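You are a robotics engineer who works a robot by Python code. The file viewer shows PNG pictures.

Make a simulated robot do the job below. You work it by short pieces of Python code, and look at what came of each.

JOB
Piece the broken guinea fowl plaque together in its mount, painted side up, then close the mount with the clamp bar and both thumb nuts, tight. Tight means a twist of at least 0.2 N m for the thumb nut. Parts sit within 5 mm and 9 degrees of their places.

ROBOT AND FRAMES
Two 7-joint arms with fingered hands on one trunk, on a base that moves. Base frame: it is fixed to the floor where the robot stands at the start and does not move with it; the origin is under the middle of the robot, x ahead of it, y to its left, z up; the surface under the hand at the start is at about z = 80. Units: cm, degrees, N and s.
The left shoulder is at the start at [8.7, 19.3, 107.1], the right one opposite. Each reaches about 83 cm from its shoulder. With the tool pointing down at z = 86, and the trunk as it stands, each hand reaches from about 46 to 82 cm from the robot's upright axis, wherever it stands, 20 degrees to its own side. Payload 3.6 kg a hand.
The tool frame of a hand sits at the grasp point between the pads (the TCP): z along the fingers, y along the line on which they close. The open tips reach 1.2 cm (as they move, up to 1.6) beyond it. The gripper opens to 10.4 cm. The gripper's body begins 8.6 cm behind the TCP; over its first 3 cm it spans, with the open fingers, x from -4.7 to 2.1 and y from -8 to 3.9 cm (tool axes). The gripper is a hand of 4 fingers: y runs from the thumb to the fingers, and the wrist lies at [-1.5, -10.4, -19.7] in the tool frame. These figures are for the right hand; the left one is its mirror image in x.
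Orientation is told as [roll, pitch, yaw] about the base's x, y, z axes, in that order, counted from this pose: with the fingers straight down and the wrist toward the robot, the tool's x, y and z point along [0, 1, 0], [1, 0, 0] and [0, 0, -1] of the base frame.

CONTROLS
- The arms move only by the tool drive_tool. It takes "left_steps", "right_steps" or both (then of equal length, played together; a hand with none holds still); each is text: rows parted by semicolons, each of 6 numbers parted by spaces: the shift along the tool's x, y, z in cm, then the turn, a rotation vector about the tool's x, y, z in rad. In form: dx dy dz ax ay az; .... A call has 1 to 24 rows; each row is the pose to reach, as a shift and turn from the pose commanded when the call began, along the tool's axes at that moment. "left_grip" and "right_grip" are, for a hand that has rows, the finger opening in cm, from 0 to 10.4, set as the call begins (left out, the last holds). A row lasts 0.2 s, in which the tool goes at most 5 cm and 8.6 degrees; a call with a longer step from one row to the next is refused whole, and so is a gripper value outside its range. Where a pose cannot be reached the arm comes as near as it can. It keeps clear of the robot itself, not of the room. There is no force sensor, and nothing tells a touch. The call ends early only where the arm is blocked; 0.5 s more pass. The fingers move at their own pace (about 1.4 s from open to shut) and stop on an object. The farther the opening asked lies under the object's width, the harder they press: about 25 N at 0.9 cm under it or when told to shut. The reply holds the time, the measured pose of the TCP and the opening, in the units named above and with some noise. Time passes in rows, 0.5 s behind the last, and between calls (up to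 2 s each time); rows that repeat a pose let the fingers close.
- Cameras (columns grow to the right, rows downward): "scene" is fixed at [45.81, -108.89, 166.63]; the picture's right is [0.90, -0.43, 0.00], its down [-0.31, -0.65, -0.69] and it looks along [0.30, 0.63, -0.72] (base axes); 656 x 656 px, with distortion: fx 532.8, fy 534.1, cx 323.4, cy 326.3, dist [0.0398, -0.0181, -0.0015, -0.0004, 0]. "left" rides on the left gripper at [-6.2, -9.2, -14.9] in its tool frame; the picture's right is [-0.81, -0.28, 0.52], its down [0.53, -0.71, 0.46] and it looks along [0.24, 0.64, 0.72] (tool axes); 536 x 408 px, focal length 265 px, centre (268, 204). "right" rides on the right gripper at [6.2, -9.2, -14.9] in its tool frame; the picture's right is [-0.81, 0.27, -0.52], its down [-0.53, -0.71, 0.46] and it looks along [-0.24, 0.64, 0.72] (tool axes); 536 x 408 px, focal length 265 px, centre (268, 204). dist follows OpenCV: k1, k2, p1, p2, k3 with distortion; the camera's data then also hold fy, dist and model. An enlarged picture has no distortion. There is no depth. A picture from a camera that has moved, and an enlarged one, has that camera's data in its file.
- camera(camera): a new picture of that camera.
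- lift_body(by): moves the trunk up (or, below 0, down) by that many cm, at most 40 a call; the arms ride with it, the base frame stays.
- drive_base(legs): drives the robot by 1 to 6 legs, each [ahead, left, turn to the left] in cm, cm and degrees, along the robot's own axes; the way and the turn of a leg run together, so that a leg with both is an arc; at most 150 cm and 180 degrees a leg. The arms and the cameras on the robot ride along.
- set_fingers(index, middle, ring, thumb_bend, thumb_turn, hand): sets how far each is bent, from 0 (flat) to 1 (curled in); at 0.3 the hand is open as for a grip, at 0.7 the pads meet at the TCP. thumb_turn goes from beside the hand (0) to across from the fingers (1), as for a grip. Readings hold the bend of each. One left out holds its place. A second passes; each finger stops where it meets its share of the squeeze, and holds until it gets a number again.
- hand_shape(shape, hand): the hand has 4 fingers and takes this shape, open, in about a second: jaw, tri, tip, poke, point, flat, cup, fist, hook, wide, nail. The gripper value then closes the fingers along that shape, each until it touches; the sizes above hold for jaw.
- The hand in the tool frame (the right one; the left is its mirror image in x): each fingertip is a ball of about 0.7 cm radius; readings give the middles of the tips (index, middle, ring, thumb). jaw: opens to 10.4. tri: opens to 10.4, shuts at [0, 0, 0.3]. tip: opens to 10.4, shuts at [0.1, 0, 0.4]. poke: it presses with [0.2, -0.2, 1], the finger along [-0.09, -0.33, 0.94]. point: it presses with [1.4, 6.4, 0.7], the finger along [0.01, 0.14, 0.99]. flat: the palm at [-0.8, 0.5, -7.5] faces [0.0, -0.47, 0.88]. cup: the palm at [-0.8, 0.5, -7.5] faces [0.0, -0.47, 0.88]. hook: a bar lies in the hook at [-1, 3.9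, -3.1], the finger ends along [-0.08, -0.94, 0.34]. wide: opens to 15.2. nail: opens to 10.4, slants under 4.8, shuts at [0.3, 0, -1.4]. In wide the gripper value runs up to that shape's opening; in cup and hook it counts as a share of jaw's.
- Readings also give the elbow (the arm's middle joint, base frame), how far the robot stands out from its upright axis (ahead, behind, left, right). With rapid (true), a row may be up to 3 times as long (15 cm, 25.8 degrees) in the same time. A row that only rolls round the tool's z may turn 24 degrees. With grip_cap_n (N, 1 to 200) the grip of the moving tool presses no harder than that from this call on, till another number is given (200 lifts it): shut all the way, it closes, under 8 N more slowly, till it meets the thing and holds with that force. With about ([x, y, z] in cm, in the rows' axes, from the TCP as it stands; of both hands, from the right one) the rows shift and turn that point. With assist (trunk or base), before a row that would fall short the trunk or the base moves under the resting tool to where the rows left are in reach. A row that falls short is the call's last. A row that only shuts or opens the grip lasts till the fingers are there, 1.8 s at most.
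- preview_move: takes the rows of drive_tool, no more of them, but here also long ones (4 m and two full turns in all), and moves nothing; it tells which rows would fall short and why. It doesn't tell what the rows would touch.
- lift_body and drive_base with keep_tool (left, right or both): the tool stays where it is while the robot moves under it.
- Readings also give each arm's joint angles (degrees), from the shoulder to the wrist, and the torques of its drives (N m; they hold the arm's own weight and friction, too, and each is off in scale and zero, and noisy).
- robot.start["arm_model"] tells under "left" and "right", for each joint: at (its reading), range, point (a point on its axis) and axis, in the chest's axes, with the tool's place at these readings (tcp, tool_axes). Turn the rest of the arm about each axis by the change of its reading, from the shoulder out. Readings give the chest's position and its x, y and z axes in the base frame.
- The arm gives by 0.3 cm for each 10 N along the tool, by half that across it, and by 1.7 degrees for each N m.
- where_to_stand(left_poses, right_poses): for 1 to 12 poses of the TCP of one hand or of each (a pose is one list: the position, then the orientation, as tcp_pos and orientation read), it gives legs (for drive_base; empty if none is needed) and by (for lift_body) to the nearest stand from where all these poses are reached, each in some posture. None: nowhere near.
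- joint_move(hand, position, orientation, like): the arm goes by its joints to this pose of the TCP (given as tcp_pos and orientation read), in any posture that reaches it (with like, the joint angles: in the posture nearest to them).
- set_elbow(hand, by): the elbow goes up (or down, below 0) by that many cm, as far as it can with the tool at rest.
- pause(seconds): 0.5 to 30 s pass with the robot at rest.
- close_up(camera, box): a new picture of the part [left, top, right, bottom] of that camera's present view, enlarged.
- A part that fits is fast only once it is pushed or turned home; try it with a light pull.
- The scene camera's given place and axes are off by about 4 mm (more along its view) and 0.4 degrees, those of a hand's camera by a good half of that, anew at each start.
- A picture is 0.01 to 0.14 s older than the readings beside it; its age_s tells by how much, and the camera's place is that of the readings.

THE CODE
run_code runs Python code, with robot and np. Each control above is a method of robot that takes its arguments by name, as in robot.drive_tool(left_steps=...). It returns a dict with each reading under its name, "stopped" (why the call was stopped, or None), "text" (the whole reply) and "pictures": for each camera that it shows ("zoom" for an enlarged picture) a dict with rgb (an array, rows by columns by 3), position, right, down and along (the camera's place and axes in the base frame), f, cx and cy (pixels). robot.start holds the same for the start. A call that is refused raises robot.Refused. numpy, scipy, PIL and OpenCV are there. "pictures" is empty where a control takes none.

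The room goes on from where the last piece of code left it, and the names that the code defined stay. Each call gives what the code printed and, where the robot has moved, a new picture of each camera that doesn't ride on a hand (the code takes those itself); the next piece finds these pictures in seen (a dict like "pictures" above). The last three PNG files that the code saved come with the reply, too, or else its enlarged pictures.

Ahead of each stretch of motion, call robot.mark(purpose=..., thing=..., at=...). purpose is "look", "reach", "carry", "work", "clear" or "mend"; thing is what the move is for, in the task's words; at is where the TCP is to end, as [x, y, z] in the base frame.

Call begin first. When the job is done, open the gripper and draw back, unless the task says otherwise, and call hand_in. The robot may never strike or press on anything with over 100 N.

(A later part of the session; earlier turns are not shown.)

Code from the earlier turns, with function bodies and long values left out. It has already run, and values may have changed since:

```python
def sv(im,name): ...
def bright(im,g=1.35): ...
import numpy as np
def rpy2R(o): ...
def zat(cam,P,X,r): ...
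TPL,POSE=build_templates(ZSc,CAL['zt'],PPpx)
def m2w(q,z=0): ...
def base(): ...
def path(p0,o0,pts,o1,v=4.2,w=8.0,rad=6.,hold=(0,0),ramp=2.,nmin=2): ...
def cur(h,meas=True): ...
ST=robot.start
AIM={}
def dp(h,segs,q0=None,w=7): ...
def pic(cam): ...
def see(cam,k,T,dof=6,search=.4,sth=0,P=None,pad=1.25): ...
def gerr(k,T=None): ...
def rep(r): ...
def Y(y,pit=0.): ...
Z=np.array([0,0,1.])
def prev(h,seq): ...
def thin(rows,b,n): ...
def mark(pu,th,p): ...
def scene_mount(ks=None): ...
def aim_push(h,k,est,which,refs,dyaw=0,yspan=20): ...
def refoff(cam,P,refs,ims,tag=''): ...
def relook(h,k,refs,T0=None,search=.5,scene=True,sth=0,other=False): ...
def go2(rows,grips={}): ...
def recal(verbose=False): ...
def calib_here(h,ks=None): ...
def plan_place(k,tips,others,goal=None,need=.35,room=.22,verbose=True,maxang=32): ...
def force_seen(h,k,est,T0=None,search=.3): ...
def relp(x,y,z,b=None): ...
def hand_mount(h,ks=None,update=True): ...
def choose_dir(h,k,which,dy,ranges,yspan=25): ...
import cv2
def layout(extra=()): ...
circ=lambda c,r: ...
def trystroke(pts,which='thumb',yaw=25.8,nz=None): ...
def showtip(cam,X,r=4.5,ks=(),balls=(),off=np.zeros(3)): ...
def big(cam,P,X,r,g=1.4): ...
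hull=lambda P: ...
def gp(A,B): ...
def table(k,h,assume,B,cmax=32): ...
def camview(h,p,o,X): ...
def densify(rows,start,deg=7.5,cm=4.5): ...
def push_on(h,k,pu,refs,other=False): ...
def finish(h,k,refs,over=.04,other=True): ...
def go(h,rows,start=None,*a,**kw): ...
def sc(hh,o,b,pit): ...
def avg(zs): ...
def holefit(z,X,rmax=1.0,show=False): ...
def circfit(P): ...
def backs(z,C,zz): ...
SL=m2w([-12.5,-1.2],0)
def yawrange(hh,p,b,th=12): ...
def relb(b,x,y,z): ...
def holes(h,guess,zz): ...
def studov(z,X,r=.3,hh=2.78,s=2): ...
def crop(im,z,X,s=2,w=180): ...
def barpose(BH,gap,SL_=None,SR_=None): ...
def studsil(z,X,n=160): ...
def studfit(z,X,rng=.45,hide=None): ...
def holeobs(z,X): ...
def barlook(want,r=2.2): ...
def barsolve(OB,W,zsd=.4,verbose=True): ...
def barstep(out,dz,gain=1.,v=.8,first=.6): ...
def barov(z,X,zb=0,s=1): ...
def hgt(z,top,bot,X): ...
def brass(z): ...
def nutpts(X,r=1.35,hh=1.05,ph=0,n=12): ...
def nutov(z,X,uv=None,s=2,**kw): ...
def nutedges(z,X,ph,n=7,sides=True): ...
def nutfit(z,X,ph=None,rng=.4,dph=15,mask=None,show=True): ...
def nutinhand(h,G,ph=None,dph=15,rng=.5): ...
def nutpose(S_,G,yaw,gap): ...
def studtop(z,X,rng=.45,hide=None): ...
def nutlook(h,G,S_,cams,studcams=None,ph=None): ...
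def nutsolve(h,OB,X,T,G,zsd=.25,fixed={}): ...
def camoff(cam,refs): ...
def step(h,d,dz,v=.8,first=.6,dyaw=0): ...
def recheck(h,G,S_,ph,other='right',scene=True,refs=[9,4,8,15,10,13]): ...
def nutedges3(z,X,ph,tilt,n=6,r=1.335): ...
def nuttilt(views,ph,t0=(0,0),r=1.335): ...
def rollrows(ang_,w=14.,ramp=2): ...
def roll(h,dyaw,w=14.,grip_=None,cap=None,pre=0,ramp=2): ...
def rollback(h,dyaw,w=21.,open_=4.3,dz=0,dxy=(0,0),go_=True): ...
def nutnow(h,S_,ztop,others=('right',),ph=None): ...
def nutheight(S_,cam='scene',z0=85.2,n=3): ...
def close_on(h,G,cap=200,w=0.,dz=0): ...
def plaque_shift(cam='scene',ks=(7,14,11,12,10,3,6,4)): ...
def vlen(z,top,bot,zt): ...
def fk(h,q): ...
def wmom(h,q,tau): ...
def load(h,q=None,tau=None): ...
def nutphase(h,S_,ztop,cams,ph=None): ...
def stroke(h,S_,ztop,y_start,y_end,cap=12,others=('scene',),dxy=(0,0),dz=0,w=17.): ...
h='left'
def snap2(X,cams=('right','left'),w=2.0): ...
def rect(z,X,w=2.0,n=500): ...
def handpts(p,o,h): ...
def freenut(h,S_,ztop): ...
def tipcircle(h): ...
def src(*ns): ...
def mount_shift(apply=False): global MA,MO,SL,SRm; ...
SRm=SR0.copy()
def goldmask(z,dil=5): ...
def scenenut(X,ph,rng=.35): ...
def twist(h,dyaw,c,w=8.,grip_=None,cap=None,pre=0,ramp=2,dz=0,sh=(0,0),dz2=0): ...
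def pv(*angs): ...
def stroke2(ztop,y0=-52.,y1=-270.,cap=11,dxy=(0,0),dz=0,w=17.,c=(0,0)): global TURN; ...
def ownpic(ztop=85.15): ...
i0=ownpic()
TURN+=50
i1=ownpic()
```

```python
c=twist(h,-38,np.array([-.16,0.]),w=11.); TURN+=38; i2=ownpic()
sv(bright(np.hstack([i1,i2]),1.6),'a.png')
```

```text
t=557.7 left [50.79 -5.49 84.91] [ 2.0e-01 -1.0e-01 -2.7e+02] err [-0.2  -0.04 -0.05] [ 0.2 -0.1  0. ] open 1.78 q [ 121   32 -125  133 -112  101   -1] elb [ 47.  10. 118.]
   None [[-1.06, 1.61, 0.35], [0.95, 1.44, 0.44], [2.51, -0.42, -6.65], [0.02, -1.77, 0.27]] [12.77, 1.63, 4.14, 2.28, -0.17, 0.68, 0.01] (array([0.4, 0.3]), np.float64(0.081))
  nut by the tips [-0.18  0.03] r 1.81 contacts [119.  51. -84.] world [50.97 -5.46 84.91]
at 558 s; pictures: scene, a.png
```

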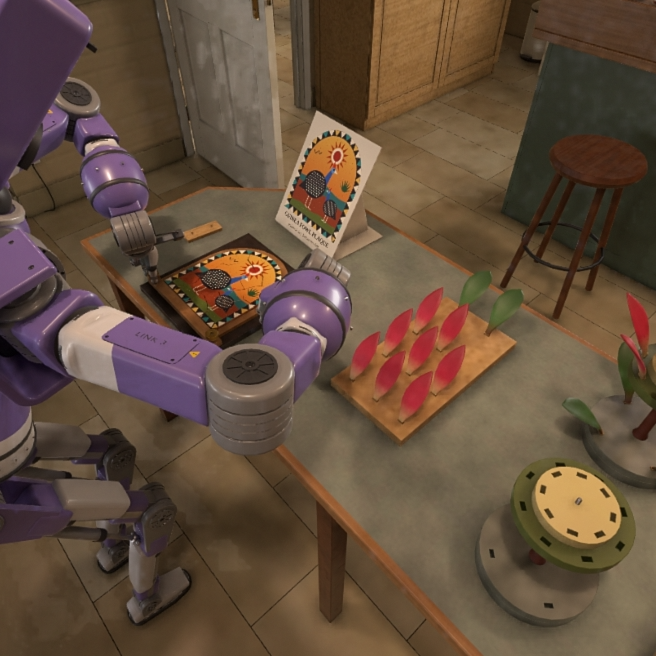

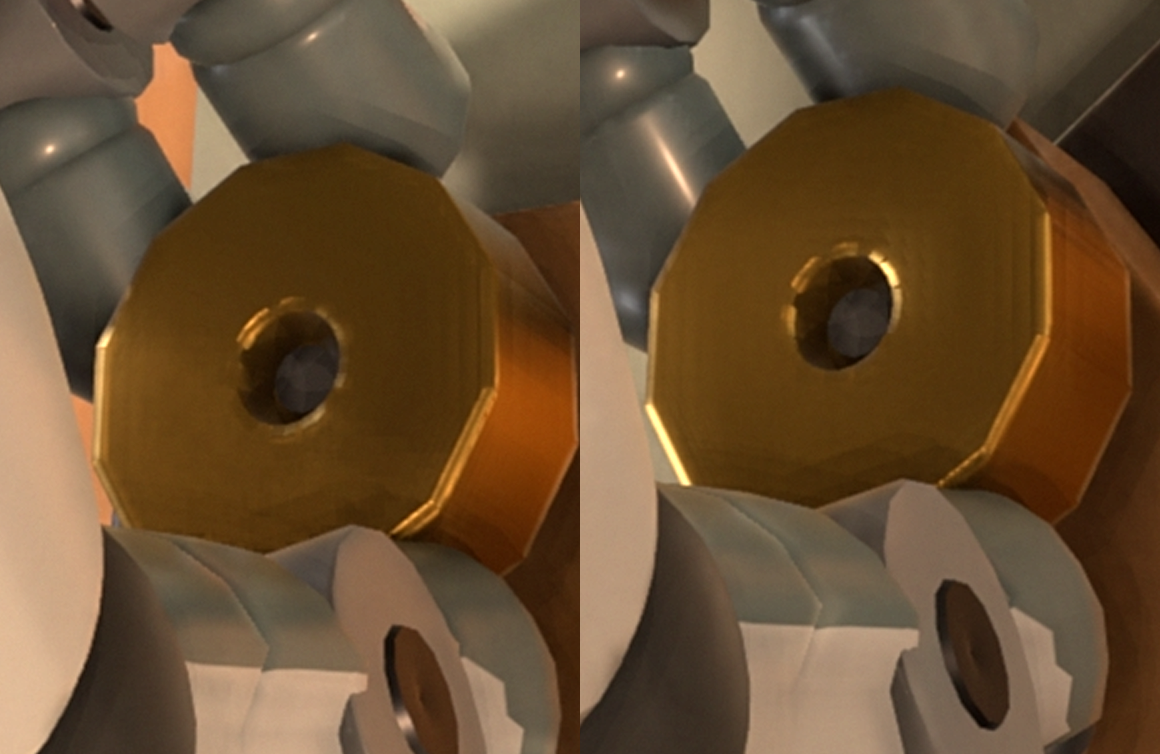

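```python
print(AIM[h]); stroke2(85.13,y0=-90.,y1=-150.,cap=16,dxy=(.30,.03),dz=.02,c=(-.16,0),w=12.); i0=ownpic()
```

```text
(array([50.99179709, -5.45053548, 84.95806244]), array([   0.,    0., -270.]))
t=560.5 left [51.11 -5.33 84.96] [  0.1  -0.1 -89.8] err [-0.18  0.09 -0.02] [ 0.1 -0.1  0.2] open 4.4 q [ 112   68 -109  117  -66   52  107] elb [ 30.  19. 115.]
   None [9.65, 2.06, 5.85, 2.11, 0.43, 0.01, 0.02]
   (array([ 0.3, -0.6]), np.float64(0.056))
  free nut: corner -4.5 q 1.94 in hand [-0.04 -0.01 -0.17] world [51.07 -5.32 85.13]
t=563.7 left [51.11 -5.56 85.  ] [ 3.000e-01 -1.000e-01 -1.501e+02] err [-0.1  -0.    0.05] [ 0.3 -0.1 -0.1] open 1.84 q [ 112   48 -108  105  -64   84   65] elb [ 39.  15. 115.]
   None [[-0.89, 1.65, 0.43], [0.95, 1.37, 0.37], [2.43, -0.37, -6.61], [-0.22, -1.81, 0.3]] [12.43, 2.24, 4.76, 1.14, 0.33, 1.27, 0.08] (array([-3.3,  1.1]), np.float64(0.166))
  nut by the tips [-0.2  -0.01] r 1.80 contacts [113.  50. -91.] world [51.02 -5.38 85.  ]
  turned so far 1135.0
at 564 s; pictures: scene, a.png
```

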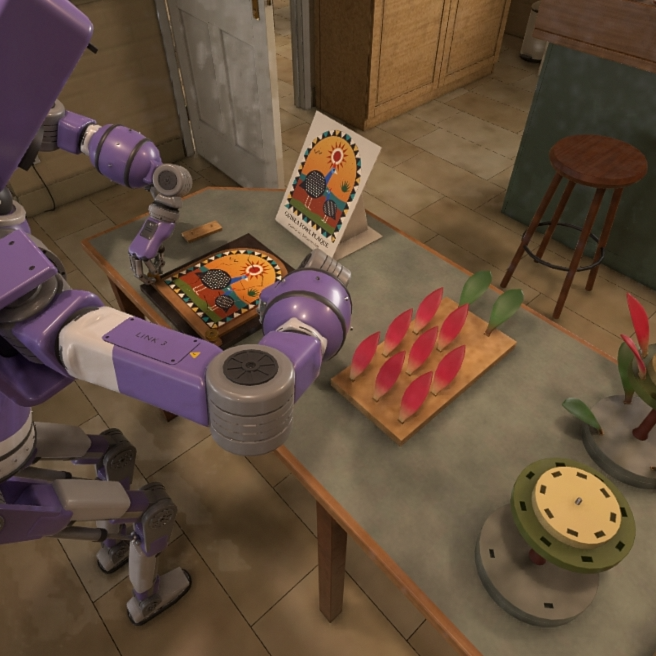

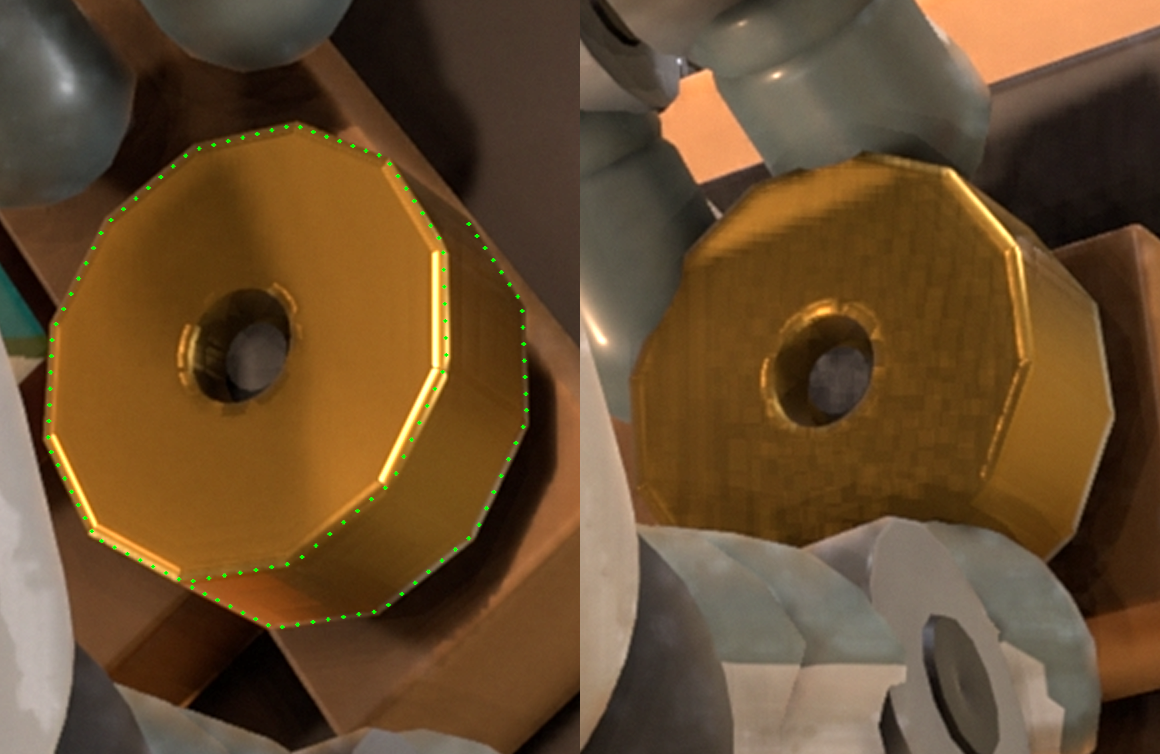

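```python
XL=np.r_[50.98,-5.37,85.12]; cams=('scene','left'); B0=snap2(XL,cams)
mark('work','thumb nut',AIM[h][0]); c=twist(h,-25,np.array([-.2,-.1]),w=8.,grip_=0.,cap=200,pre=2); B1=snap2(XL,cams)
sv(bright(np.vstack([np.hstack([rect(z,XL) for z in B0]),np.hstack([rect(z,XL) for z in B1])]),1.7),'a.png')
```

```text
t=565.6 left [51.13 -5.56 84.94] [  -0.3    0.  -175.1] err [ 0.01 -0.02 -0.01] [-0.3  0.  -0.1] open 1.67 q [ 112   42 -109  106  -70   93   51] elb [ 42.  13. 115.]
   None [[-0.81, 1.69, 0.47], [1.11, 1.29, 0.32], [2.43, -0.37, -6.61], [-0.11, -1.7, 0.15]] [12.51, 2.95, 4.2, 1.6, 0.43, 1.54, 0.08] (array([-2.9,  3.5]), np.float64(0.187))
  nut by the tips [-0.15  0.06] r 1.76 contacts [112.  44. -89.] world [51.06 -5.42 84.94]
at 566 s; pictures: scene, a.png
```

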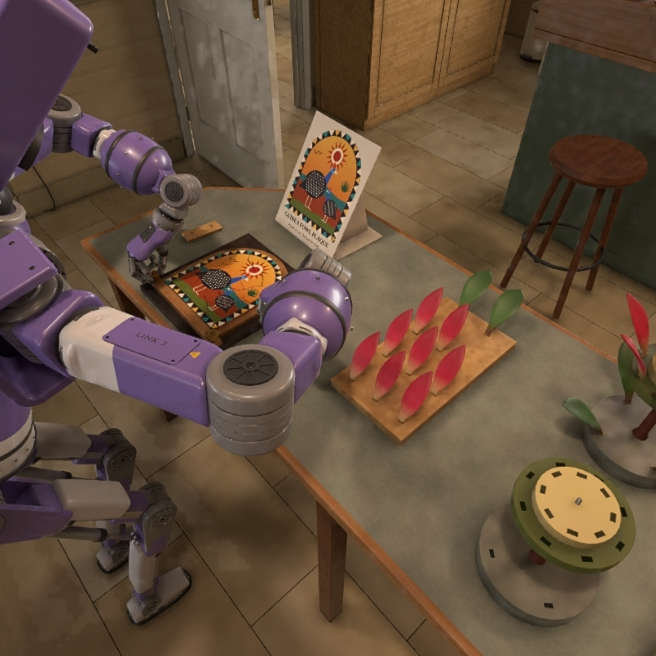

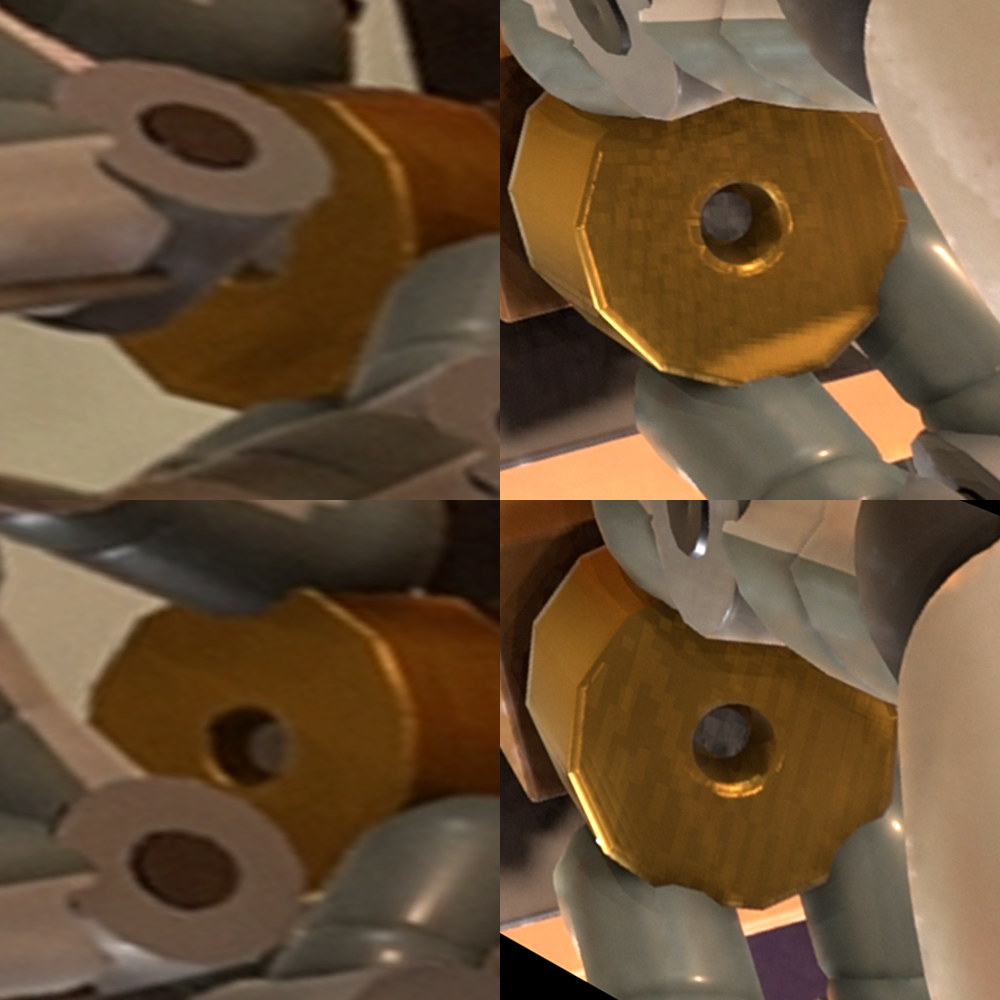

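```python
c=twist(h,-25,np.array([-.2,0.]),w=8.); B2=snap2(XL,cams)
sv(bright(np.vstack([np.hstack([rect(z,XL) for z in B1]),np.hstack([rect(z,XL) for z in B2])]),1.7),'a.png')
```

```text
t=566.9 left [50.98 -5.62 84.88] [-2.000e-01 -1.000e-01 -1.995e+02] err [-0.05 -0.09 -0.07] [-0.2 -0.1  0.5] open 1.65 q [ 114   37 -112  110  -78   98   38] elb [ 44.  11. 116.]
   None [[-0.83, 1.64, 0.38], [1.02, 1.32, 0.36], [2.43, -0.37, -6.61], [-0.11, -1.7, 0.15]] [13.22, 2.91, 3.74, 2.33, 0.41, 1.67, -0.05] (array([-1.6,  4.8]), np.float64(0.311))
  nut by the tips [-0.15  0.04] r 1.74 contacts [113.  48. -89.] world [51.   -5.46 84.88]
at 567 s; pictures: scene, a.png
```

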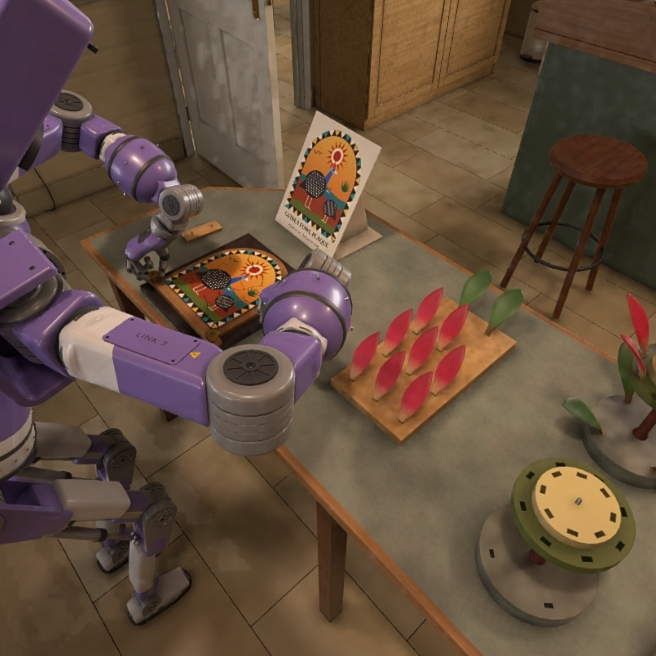

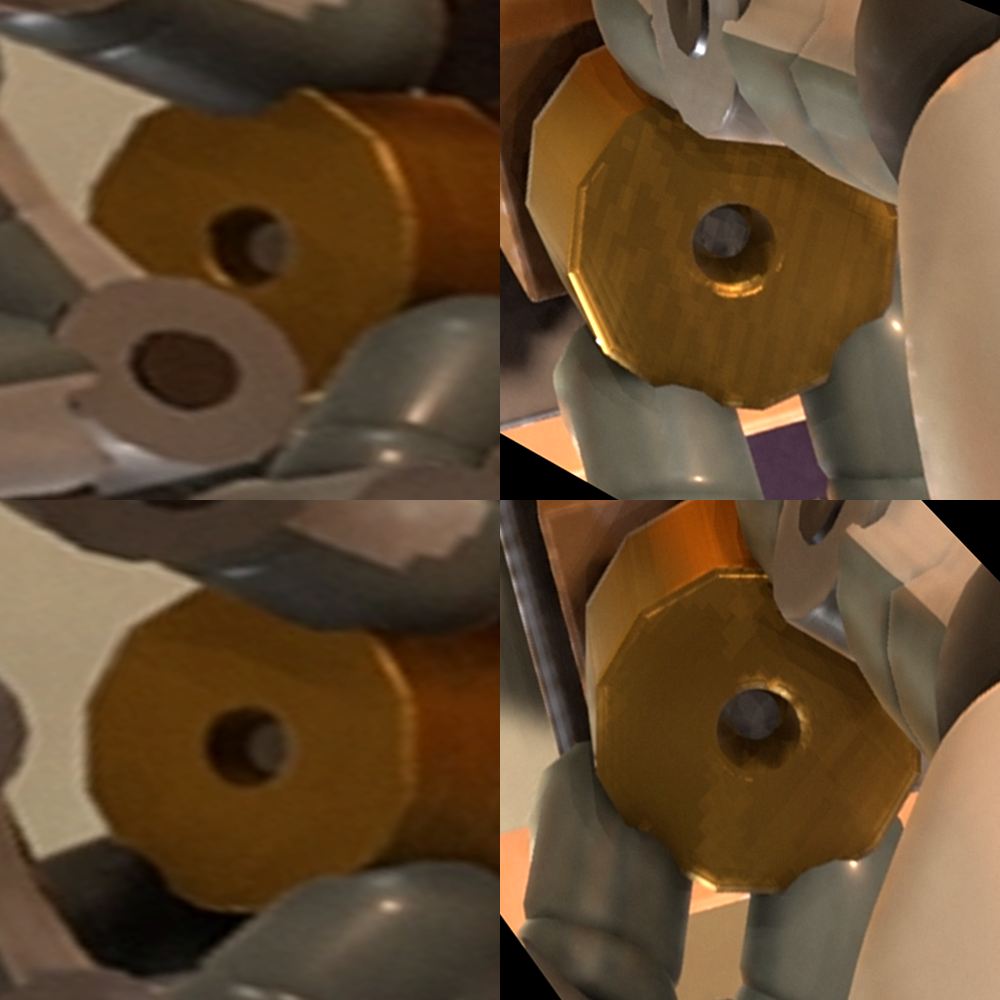

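```python
c=twist(h,-25,np.array([-.2,0.]),w=8.); B3=snap2(XL,cams)
sv(bright(np.vstack([np.hstack([rect(z,XL) for z in B2]),np.hstack([rect(z,XL) for z in B3])]),1.7),'a.png')
```

```text
t=568.4 left [50.26 -5.19 84.88] [ 2.00e-01 -5.00e-01 -2.25e+02] err [-0.7   0.3  -0.07] [ 0.2 -0.5  0. ] open 1.1 q [ 115   34 -115  118  -88  102   24] elb [ 45.  10. 116.]
   None [[-0.81, 1.06, 0.21], [0.7, 0.95, 0.3], [2.43, -0.37, -6.61], [1.14, 0.34, -0.65]] [16.07, 0.3, 7.42, -0.22, -1.49, -0.24, 0.15] (array([-4.5, -7.3]), np.float64(0.006))
  nut by the tips [-0.14 -0.12] r 1.36 contacts [120.  52.  20.] world [50.44 -5.18 84.88]
at 568 s; pictures: scene, a.png
```

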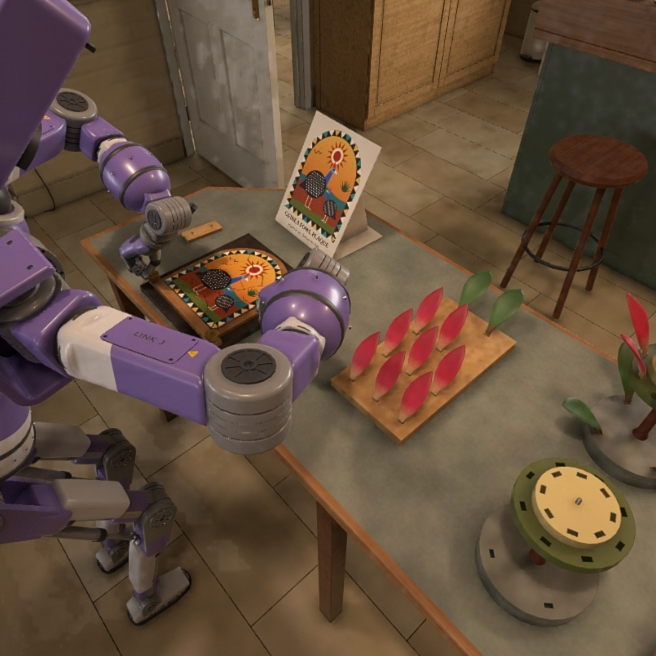

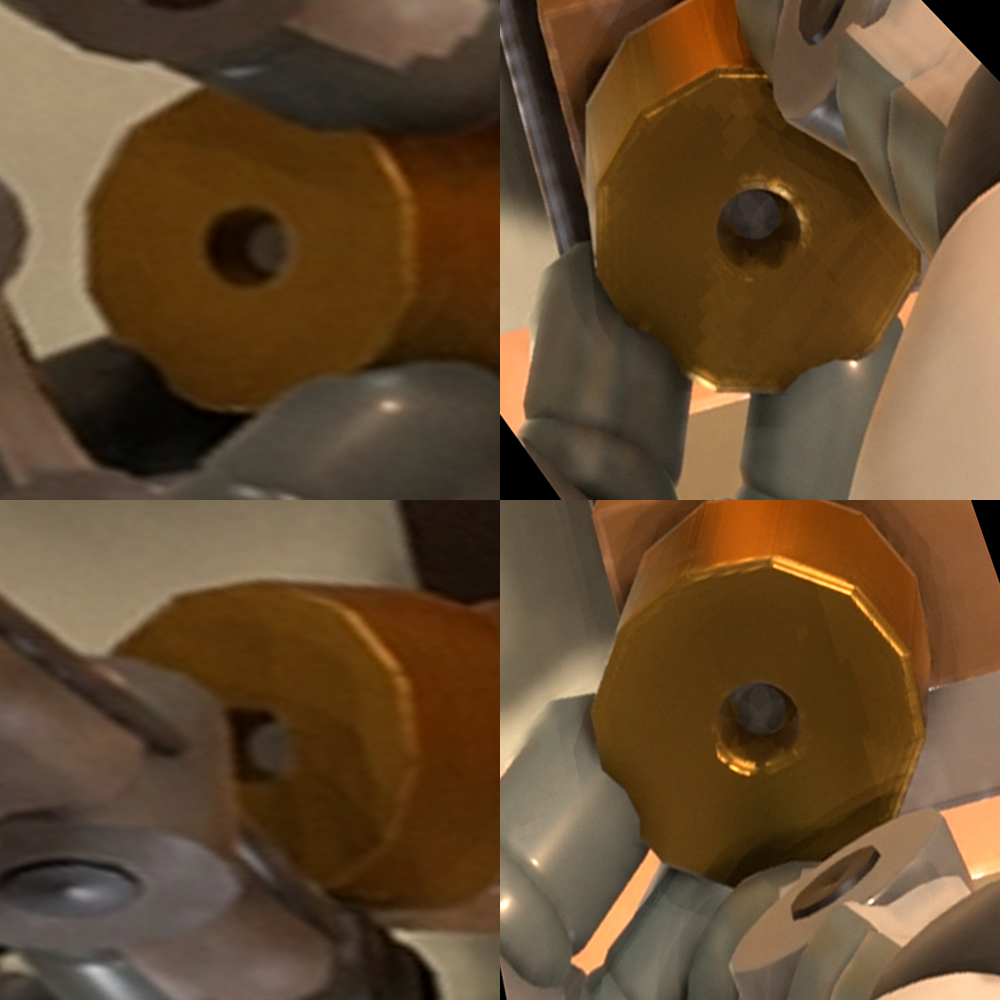

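```python
p0,o0=AIM[h]; yt=rpy2R(o0)[:,1]; e=np.array([-.55,.35,0])
rows=[(p0+e+Z*.3,o0),(p0+e*1.2+Z*1.2,o0),(p0+e*1.2+Z*2.6,o0),(p0+e*1.2+Z*4.2,o0),(p0+e*1.2+Z*5.2,o0)]
mark('clear','thumb nut',rows[-1][0]); go(h,rows,grip=5.,w=0); print(ST['left_fingertips'],load(h))
B4=snap2(XL,cams); a,G_,W,im=freenut(h,SL,85.12); nutheight(SL,'scene',85.12); nutheight(SRm,'scene',85.12)
sv(bright(np.vstack([np.hstack([rect(z,XL) for z in B3]),np.hstack([rect(z,XL) for z in B4])]),1.7),'a.png')
```

```text
t=569.8 left [50.24 -4.89 90.2 ] [-1.00e-01  0.00e+00 -2.25e+02] err [-0.06  0.18  0.05] [-0.1  0.   0. ] open 5.03 q [ 124   36 -115  122  -81  103   24] elb [ 45.  11. 120.]
[[-0.78, 3.17, 0.44], [0.87, 3.2, 0.35], [2.5, -0.72, -5.61], [-0.02, -3.35, 0.31]] (array([0.4, 0.6]), np.float64(-0.015))
  free nut: corner -6.0 q 1.68 in hand [-0.37 -0.93  5.08] world [51.17 -5.28 85.12]
  scene: nut top z 85.12 (miss 1.2 px, hole r 0.27 sd 0.020)
  scene: nut top z 85.16 (miss 2.3 px, hole r 0.30 sd 0.019)
at 570 s; pictures: scene, a.png
```

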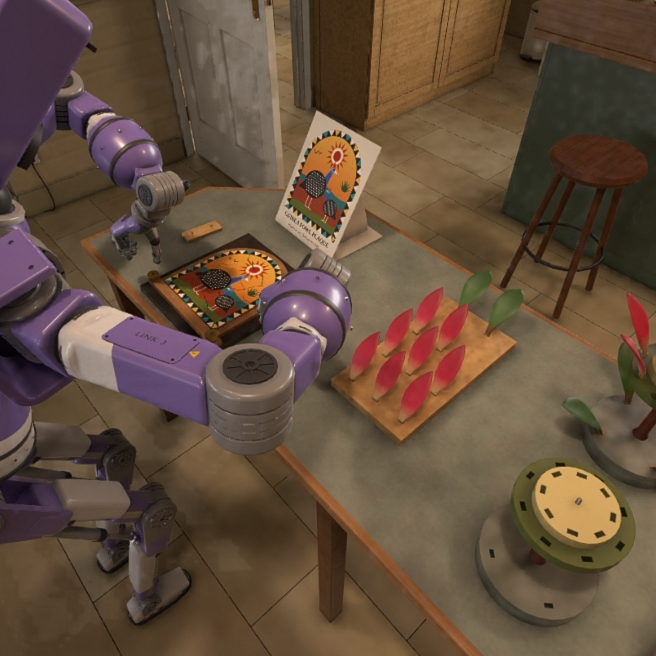

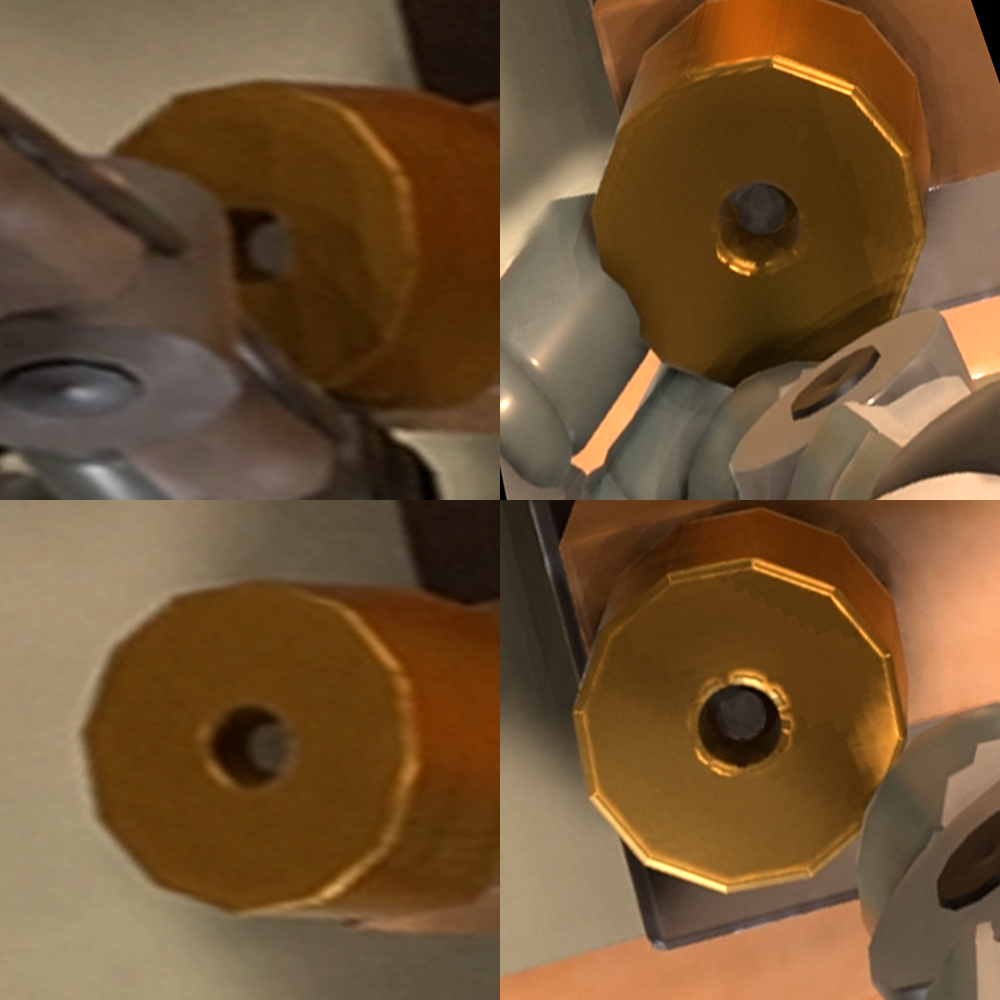

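```python
mount_shift(True); scene_mount()
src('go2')
Ps=pic('scene'); z=zat('scene',Ps,m2w([0,0],0)*[1,1,0]+[0,0,83.6] if False else np.r_[np.mean([POSE[j][1] for j in POSE],0)],19); sv(bright(z['rgb'],1.3),'a.png')
```

```text
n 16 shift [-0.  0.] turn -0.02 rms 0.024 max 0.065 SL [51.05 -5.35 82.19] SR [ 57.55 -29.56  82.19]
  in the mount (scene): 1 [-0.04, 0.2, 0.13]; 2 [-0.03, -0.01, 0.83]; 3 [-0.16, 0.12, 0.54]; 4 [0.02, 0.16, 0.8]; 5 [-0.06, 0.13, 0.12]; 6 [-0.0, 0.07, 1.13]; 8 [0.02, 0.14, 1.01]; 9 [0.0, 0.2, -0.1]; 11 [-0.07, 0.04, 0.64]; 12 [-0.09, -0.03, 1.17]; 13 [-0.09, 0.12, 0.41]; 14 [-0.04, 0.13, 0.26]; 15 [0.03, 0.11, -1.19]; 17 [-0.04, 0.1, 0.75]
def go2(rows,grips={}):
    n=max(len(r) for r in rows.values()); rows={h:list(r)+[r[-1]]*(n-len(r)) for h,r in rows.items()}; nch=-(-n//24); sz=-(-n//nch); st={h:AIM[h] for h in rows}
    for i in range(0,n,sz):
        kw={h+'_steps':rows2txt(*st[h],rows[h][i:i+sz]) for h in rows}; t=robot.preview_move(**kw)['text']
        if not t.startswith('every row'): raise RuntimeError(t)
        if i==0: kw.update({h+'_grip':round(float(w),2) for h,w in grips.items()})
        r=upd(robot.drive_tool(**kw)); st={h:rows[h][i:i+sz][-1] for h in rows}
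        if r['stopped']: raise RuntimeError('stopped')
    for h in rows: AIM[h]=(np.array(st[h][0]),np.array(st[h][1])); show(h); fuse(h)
at 570 s; pictures: a.png
```

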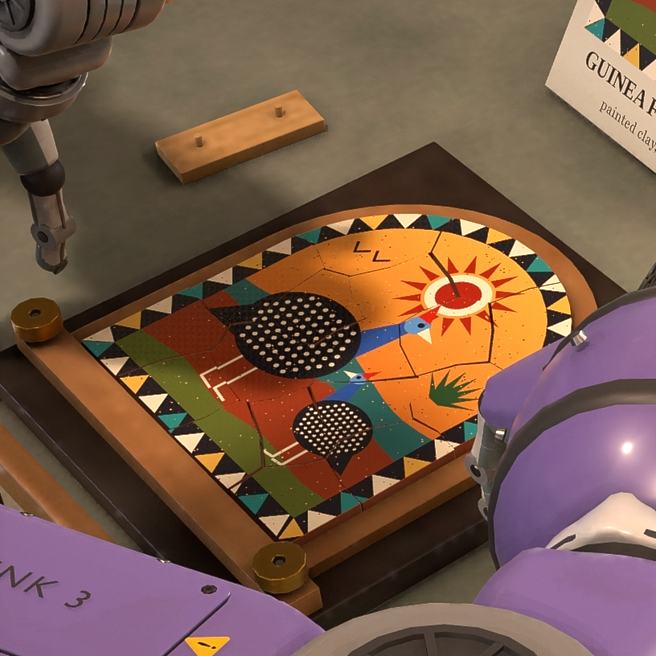

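```python
b=base(); pl,ol=AIM['left']; pr,orr=AIM['right']
rl=path(pl,ol,[np.array([46.,3.,99.])],Y(-195),v=2.2,w=6.); rr=path(pr,orr,[np.array([62.,-48.,100.])],Y(85),v=2.0,w=5.)
print(len(rl),len(rr))
for hh,rw in (('left',rl),('right',rr)): rep(dp(hh,[(rw,None,None)])); prev(hh,thin(rw,b,4))
```

```text
8 8
  cost 9 margin 14 clear 23.1 table psi [115, 115, 115, 115, 115, 115, 115, 115] end q [154, 52, -133, 122, -61, 101, 27]
  preview: ok
  cost 7 margin 13 clear 11.3 board psi [90, 90, 90, 90, 90, 90, 90, 90] end q [103, 96, -73, 131, 115, -61, -39]
  preview: ok
at 570 s; pictures: scene
```

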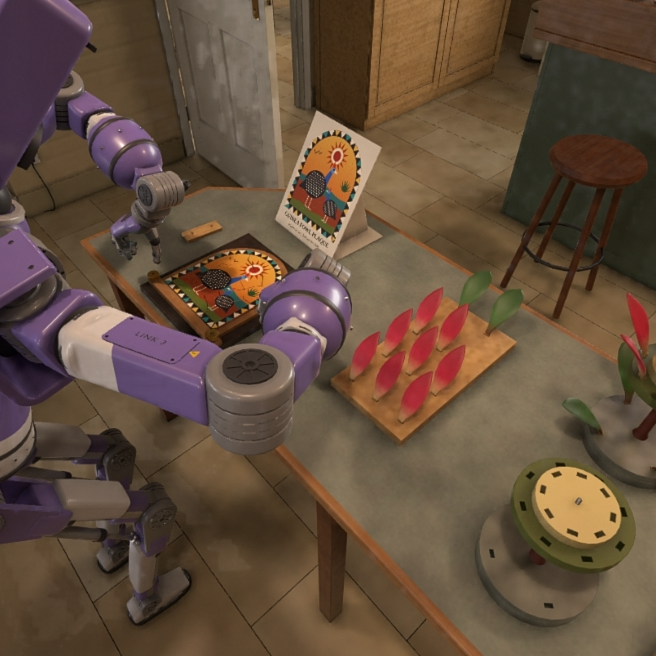

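```python
hand_mount('right',update=False)
mark('clear','thumb nut',rl[-1][0]); go2({'left':rl,'right':rr},grips={'left':7.,'right':7.})
hand_mount('right',update=False)
Pr=pic('right'); Cn=np.mean([POSE[j][1] for j in POSE],0); z=zat('right',Pr,Cn+[-2,0,0],19); sv(bright(z['rgb'],1.2),'a.png')
Ps=pic('scene'); S0=robot.start['pictures']['scene']['rgb']; sv(np.hstack([S0,Ps['rgb']]),'b.png')
```

```text
in the mount (right camera, offset [-0.03  0.25  0.  ]): 1 [-0.04, 0.22, 0.1]; 2 [-0.02, -0.01, 0.87]; 4 [-0.0, 0.15, 0.82]; 5 [-0.02, 0.15, 0.19]; 6 [0.02, 0.06, 1.11]; 8 [0.01, 0.14, 1.01]; 9 [-0.0, 0.2, -0.1]; 13 [-0.1, 0.13, 0.41]; 15 [0.03, 0.11, -1.2]; 16 [0.04, 0.11, 0.92]
t=572.4 left [45.72  3.17 98.93] [ 0.000e+00 -1.000e-01 -1.948e+02] err [-0.28  0.17 -0.07] [ 0.  -0.1  0.2] open 6.91 q [ 144   57 -120  123  -63  109   31] elb [ 33.  17. 125.]
t=572.4 right [ 61.79 -48.01 100.07] [-0.1 -0.3 85.3] err [-0.21 -0.01  0.07] [-0.1 -0.3  0.3] open 6.93 q [126  97 -93 132 115 -64 -38] elb [ 43. -79. 117.]
  in the mount (right camera, offset [ 0.18 -0.04  0.  ]): 1 [-0.06, 0.21, 0.06]; 2 [-0.03, -0.01, 0.86]; 4 [0.03, 0.17, 0.82]; 5 [-0.06, 0.13, 0.12]; 6 [-0.01, 0.06, 1.09]; 8 [0.02, 0.14, 1.04]; 9 [0.02, 0.21, -0.1]; 11 [-0.04, 0.02, 0.6]; 12 [-0.09, -0.03, 1.15]; 13 [-0.1, 0.12, 0.45]; 15 [0.05, 0.12, -1.18]; 16 [0.04, 0.11, 0.92]; 17 [-0.04, 0.09, 0.75]
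at 572 s; pictures: scene, a.png, b.png
```

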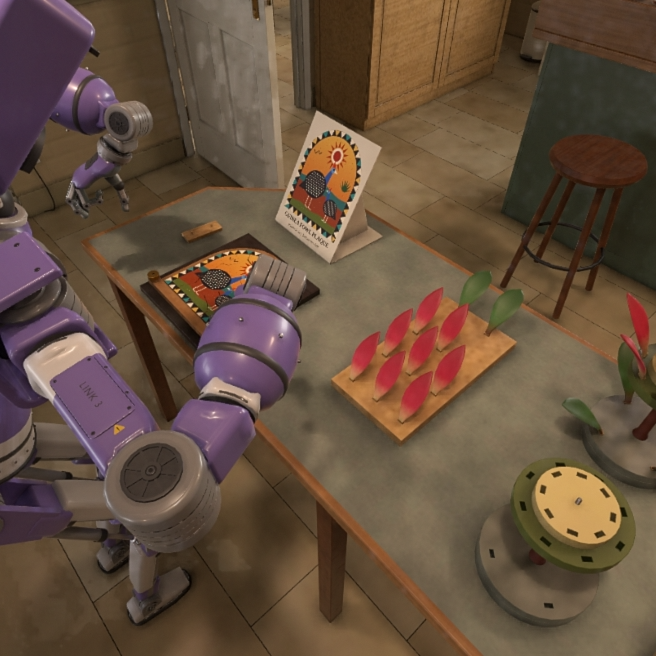

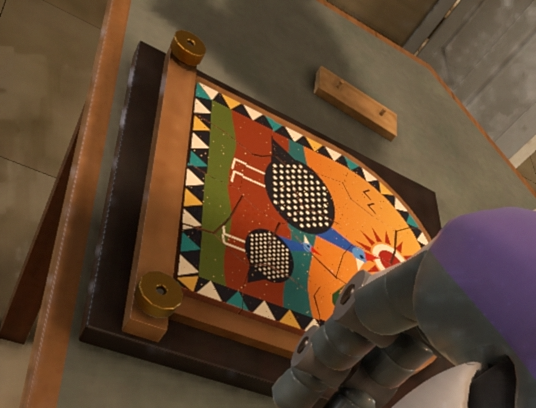

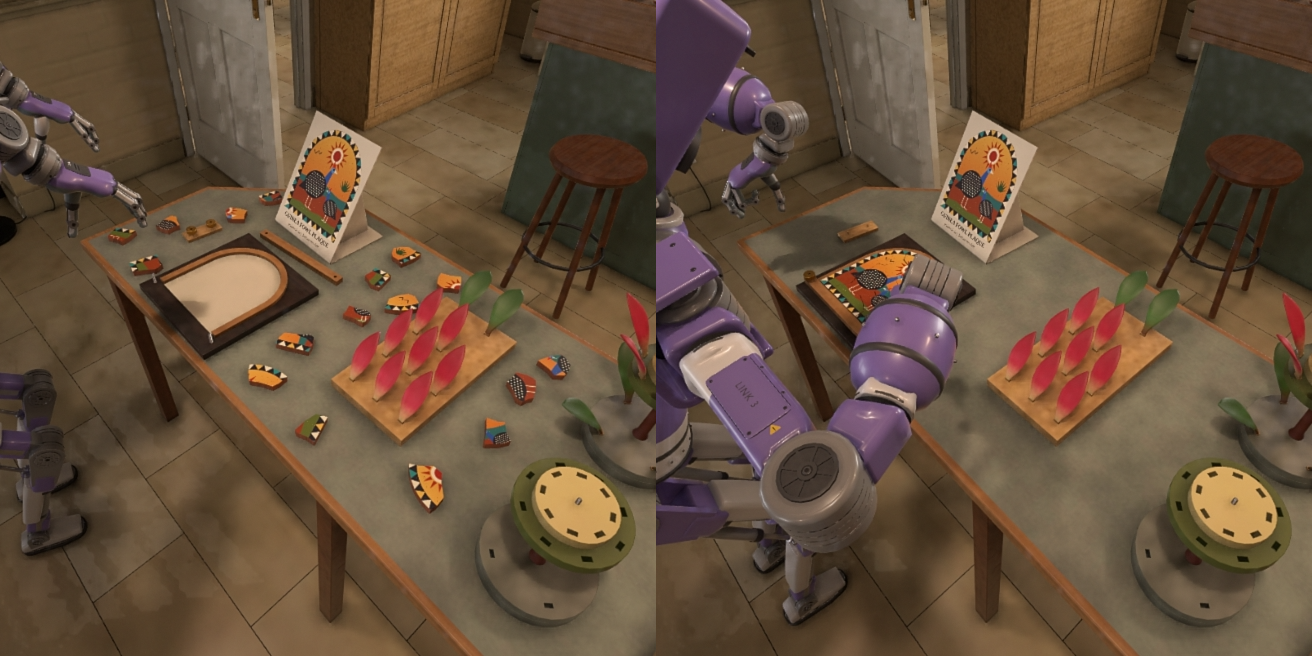

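```python
print({j:gerr(j).tolist() for j in sorted(POSE)})
for j in (3,7,10,14):
    s=see('right',j,POSE[j],P=Pr,search=.3)
    if s: print(j,round(s['fr'],2),round(s['e'],1),gerr(j,s['T']).tolist())
ims=[zat('right',Pr,np.r_[S_[:2],84.],4.5)['rgb'] for S_ in (SRm,SL)]+[zat('right',Pr,np.r_[(SRm+SL)[:2]/2,83.],11)['rgb']]
sv(bright(np.hstack(ims),1.4),'a.png')
```

```text
{1: [-0.04, 0.2, 0.13], 2: [-0.03, -0.01, 0.83], 3: [-0.16, 0.12, 0.54], 4: [0.02, 0.16, 0.8], 5: [-0.06, 0.13, 0.12], 6: [-0.0, 0.07, 1.13], 7: [-0.04, 0.13, -0.2], 8: [0.02, 0.14, 1.01], 9: [0.0, 0.2, -0.1], 10: [-0.08, 0.16, -1.79], 11: [-0.07, 0.04, 0.64], 12: [-0.09, -0.03, 1.17], 13: [-0.09, 0.12, 0.41], 14: [-0.04, 0.13, 0.26], 15: [0.03, 0.11, -1.19], 16: [0.04, 0.11, 0.8], 17: [-0.04, 0.1, 0.75]}
3 0.34 1.7 [-0.32, -0.01, -0.28]
14 0.42 7.9 [-0.33, 0.1, 0.14]
at 572 s; pictures: a.png
```

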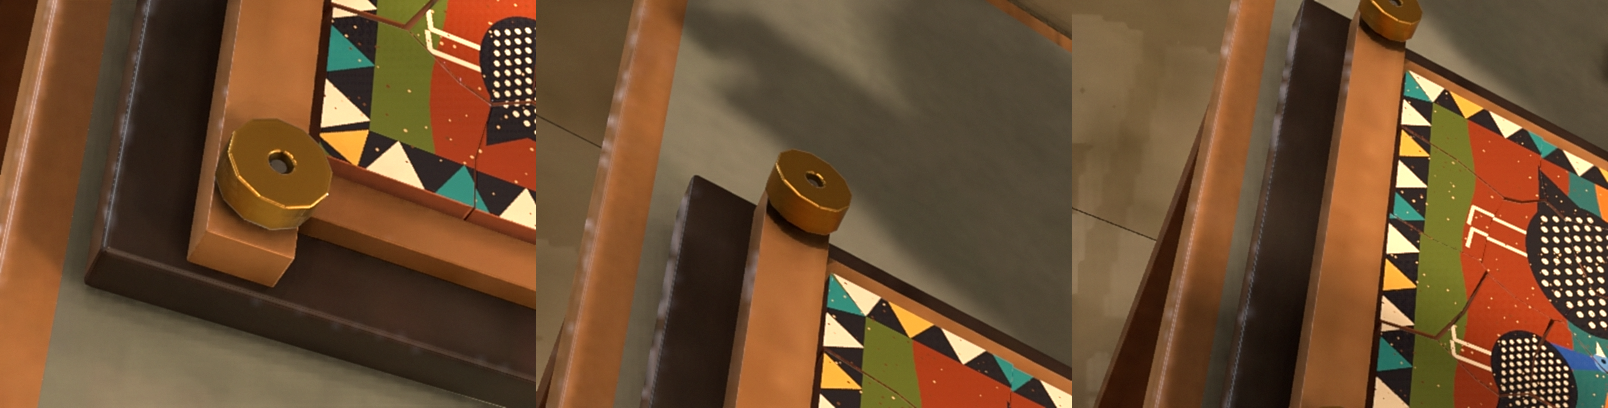

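Request:
hand_in()

```text
Handed in.
```

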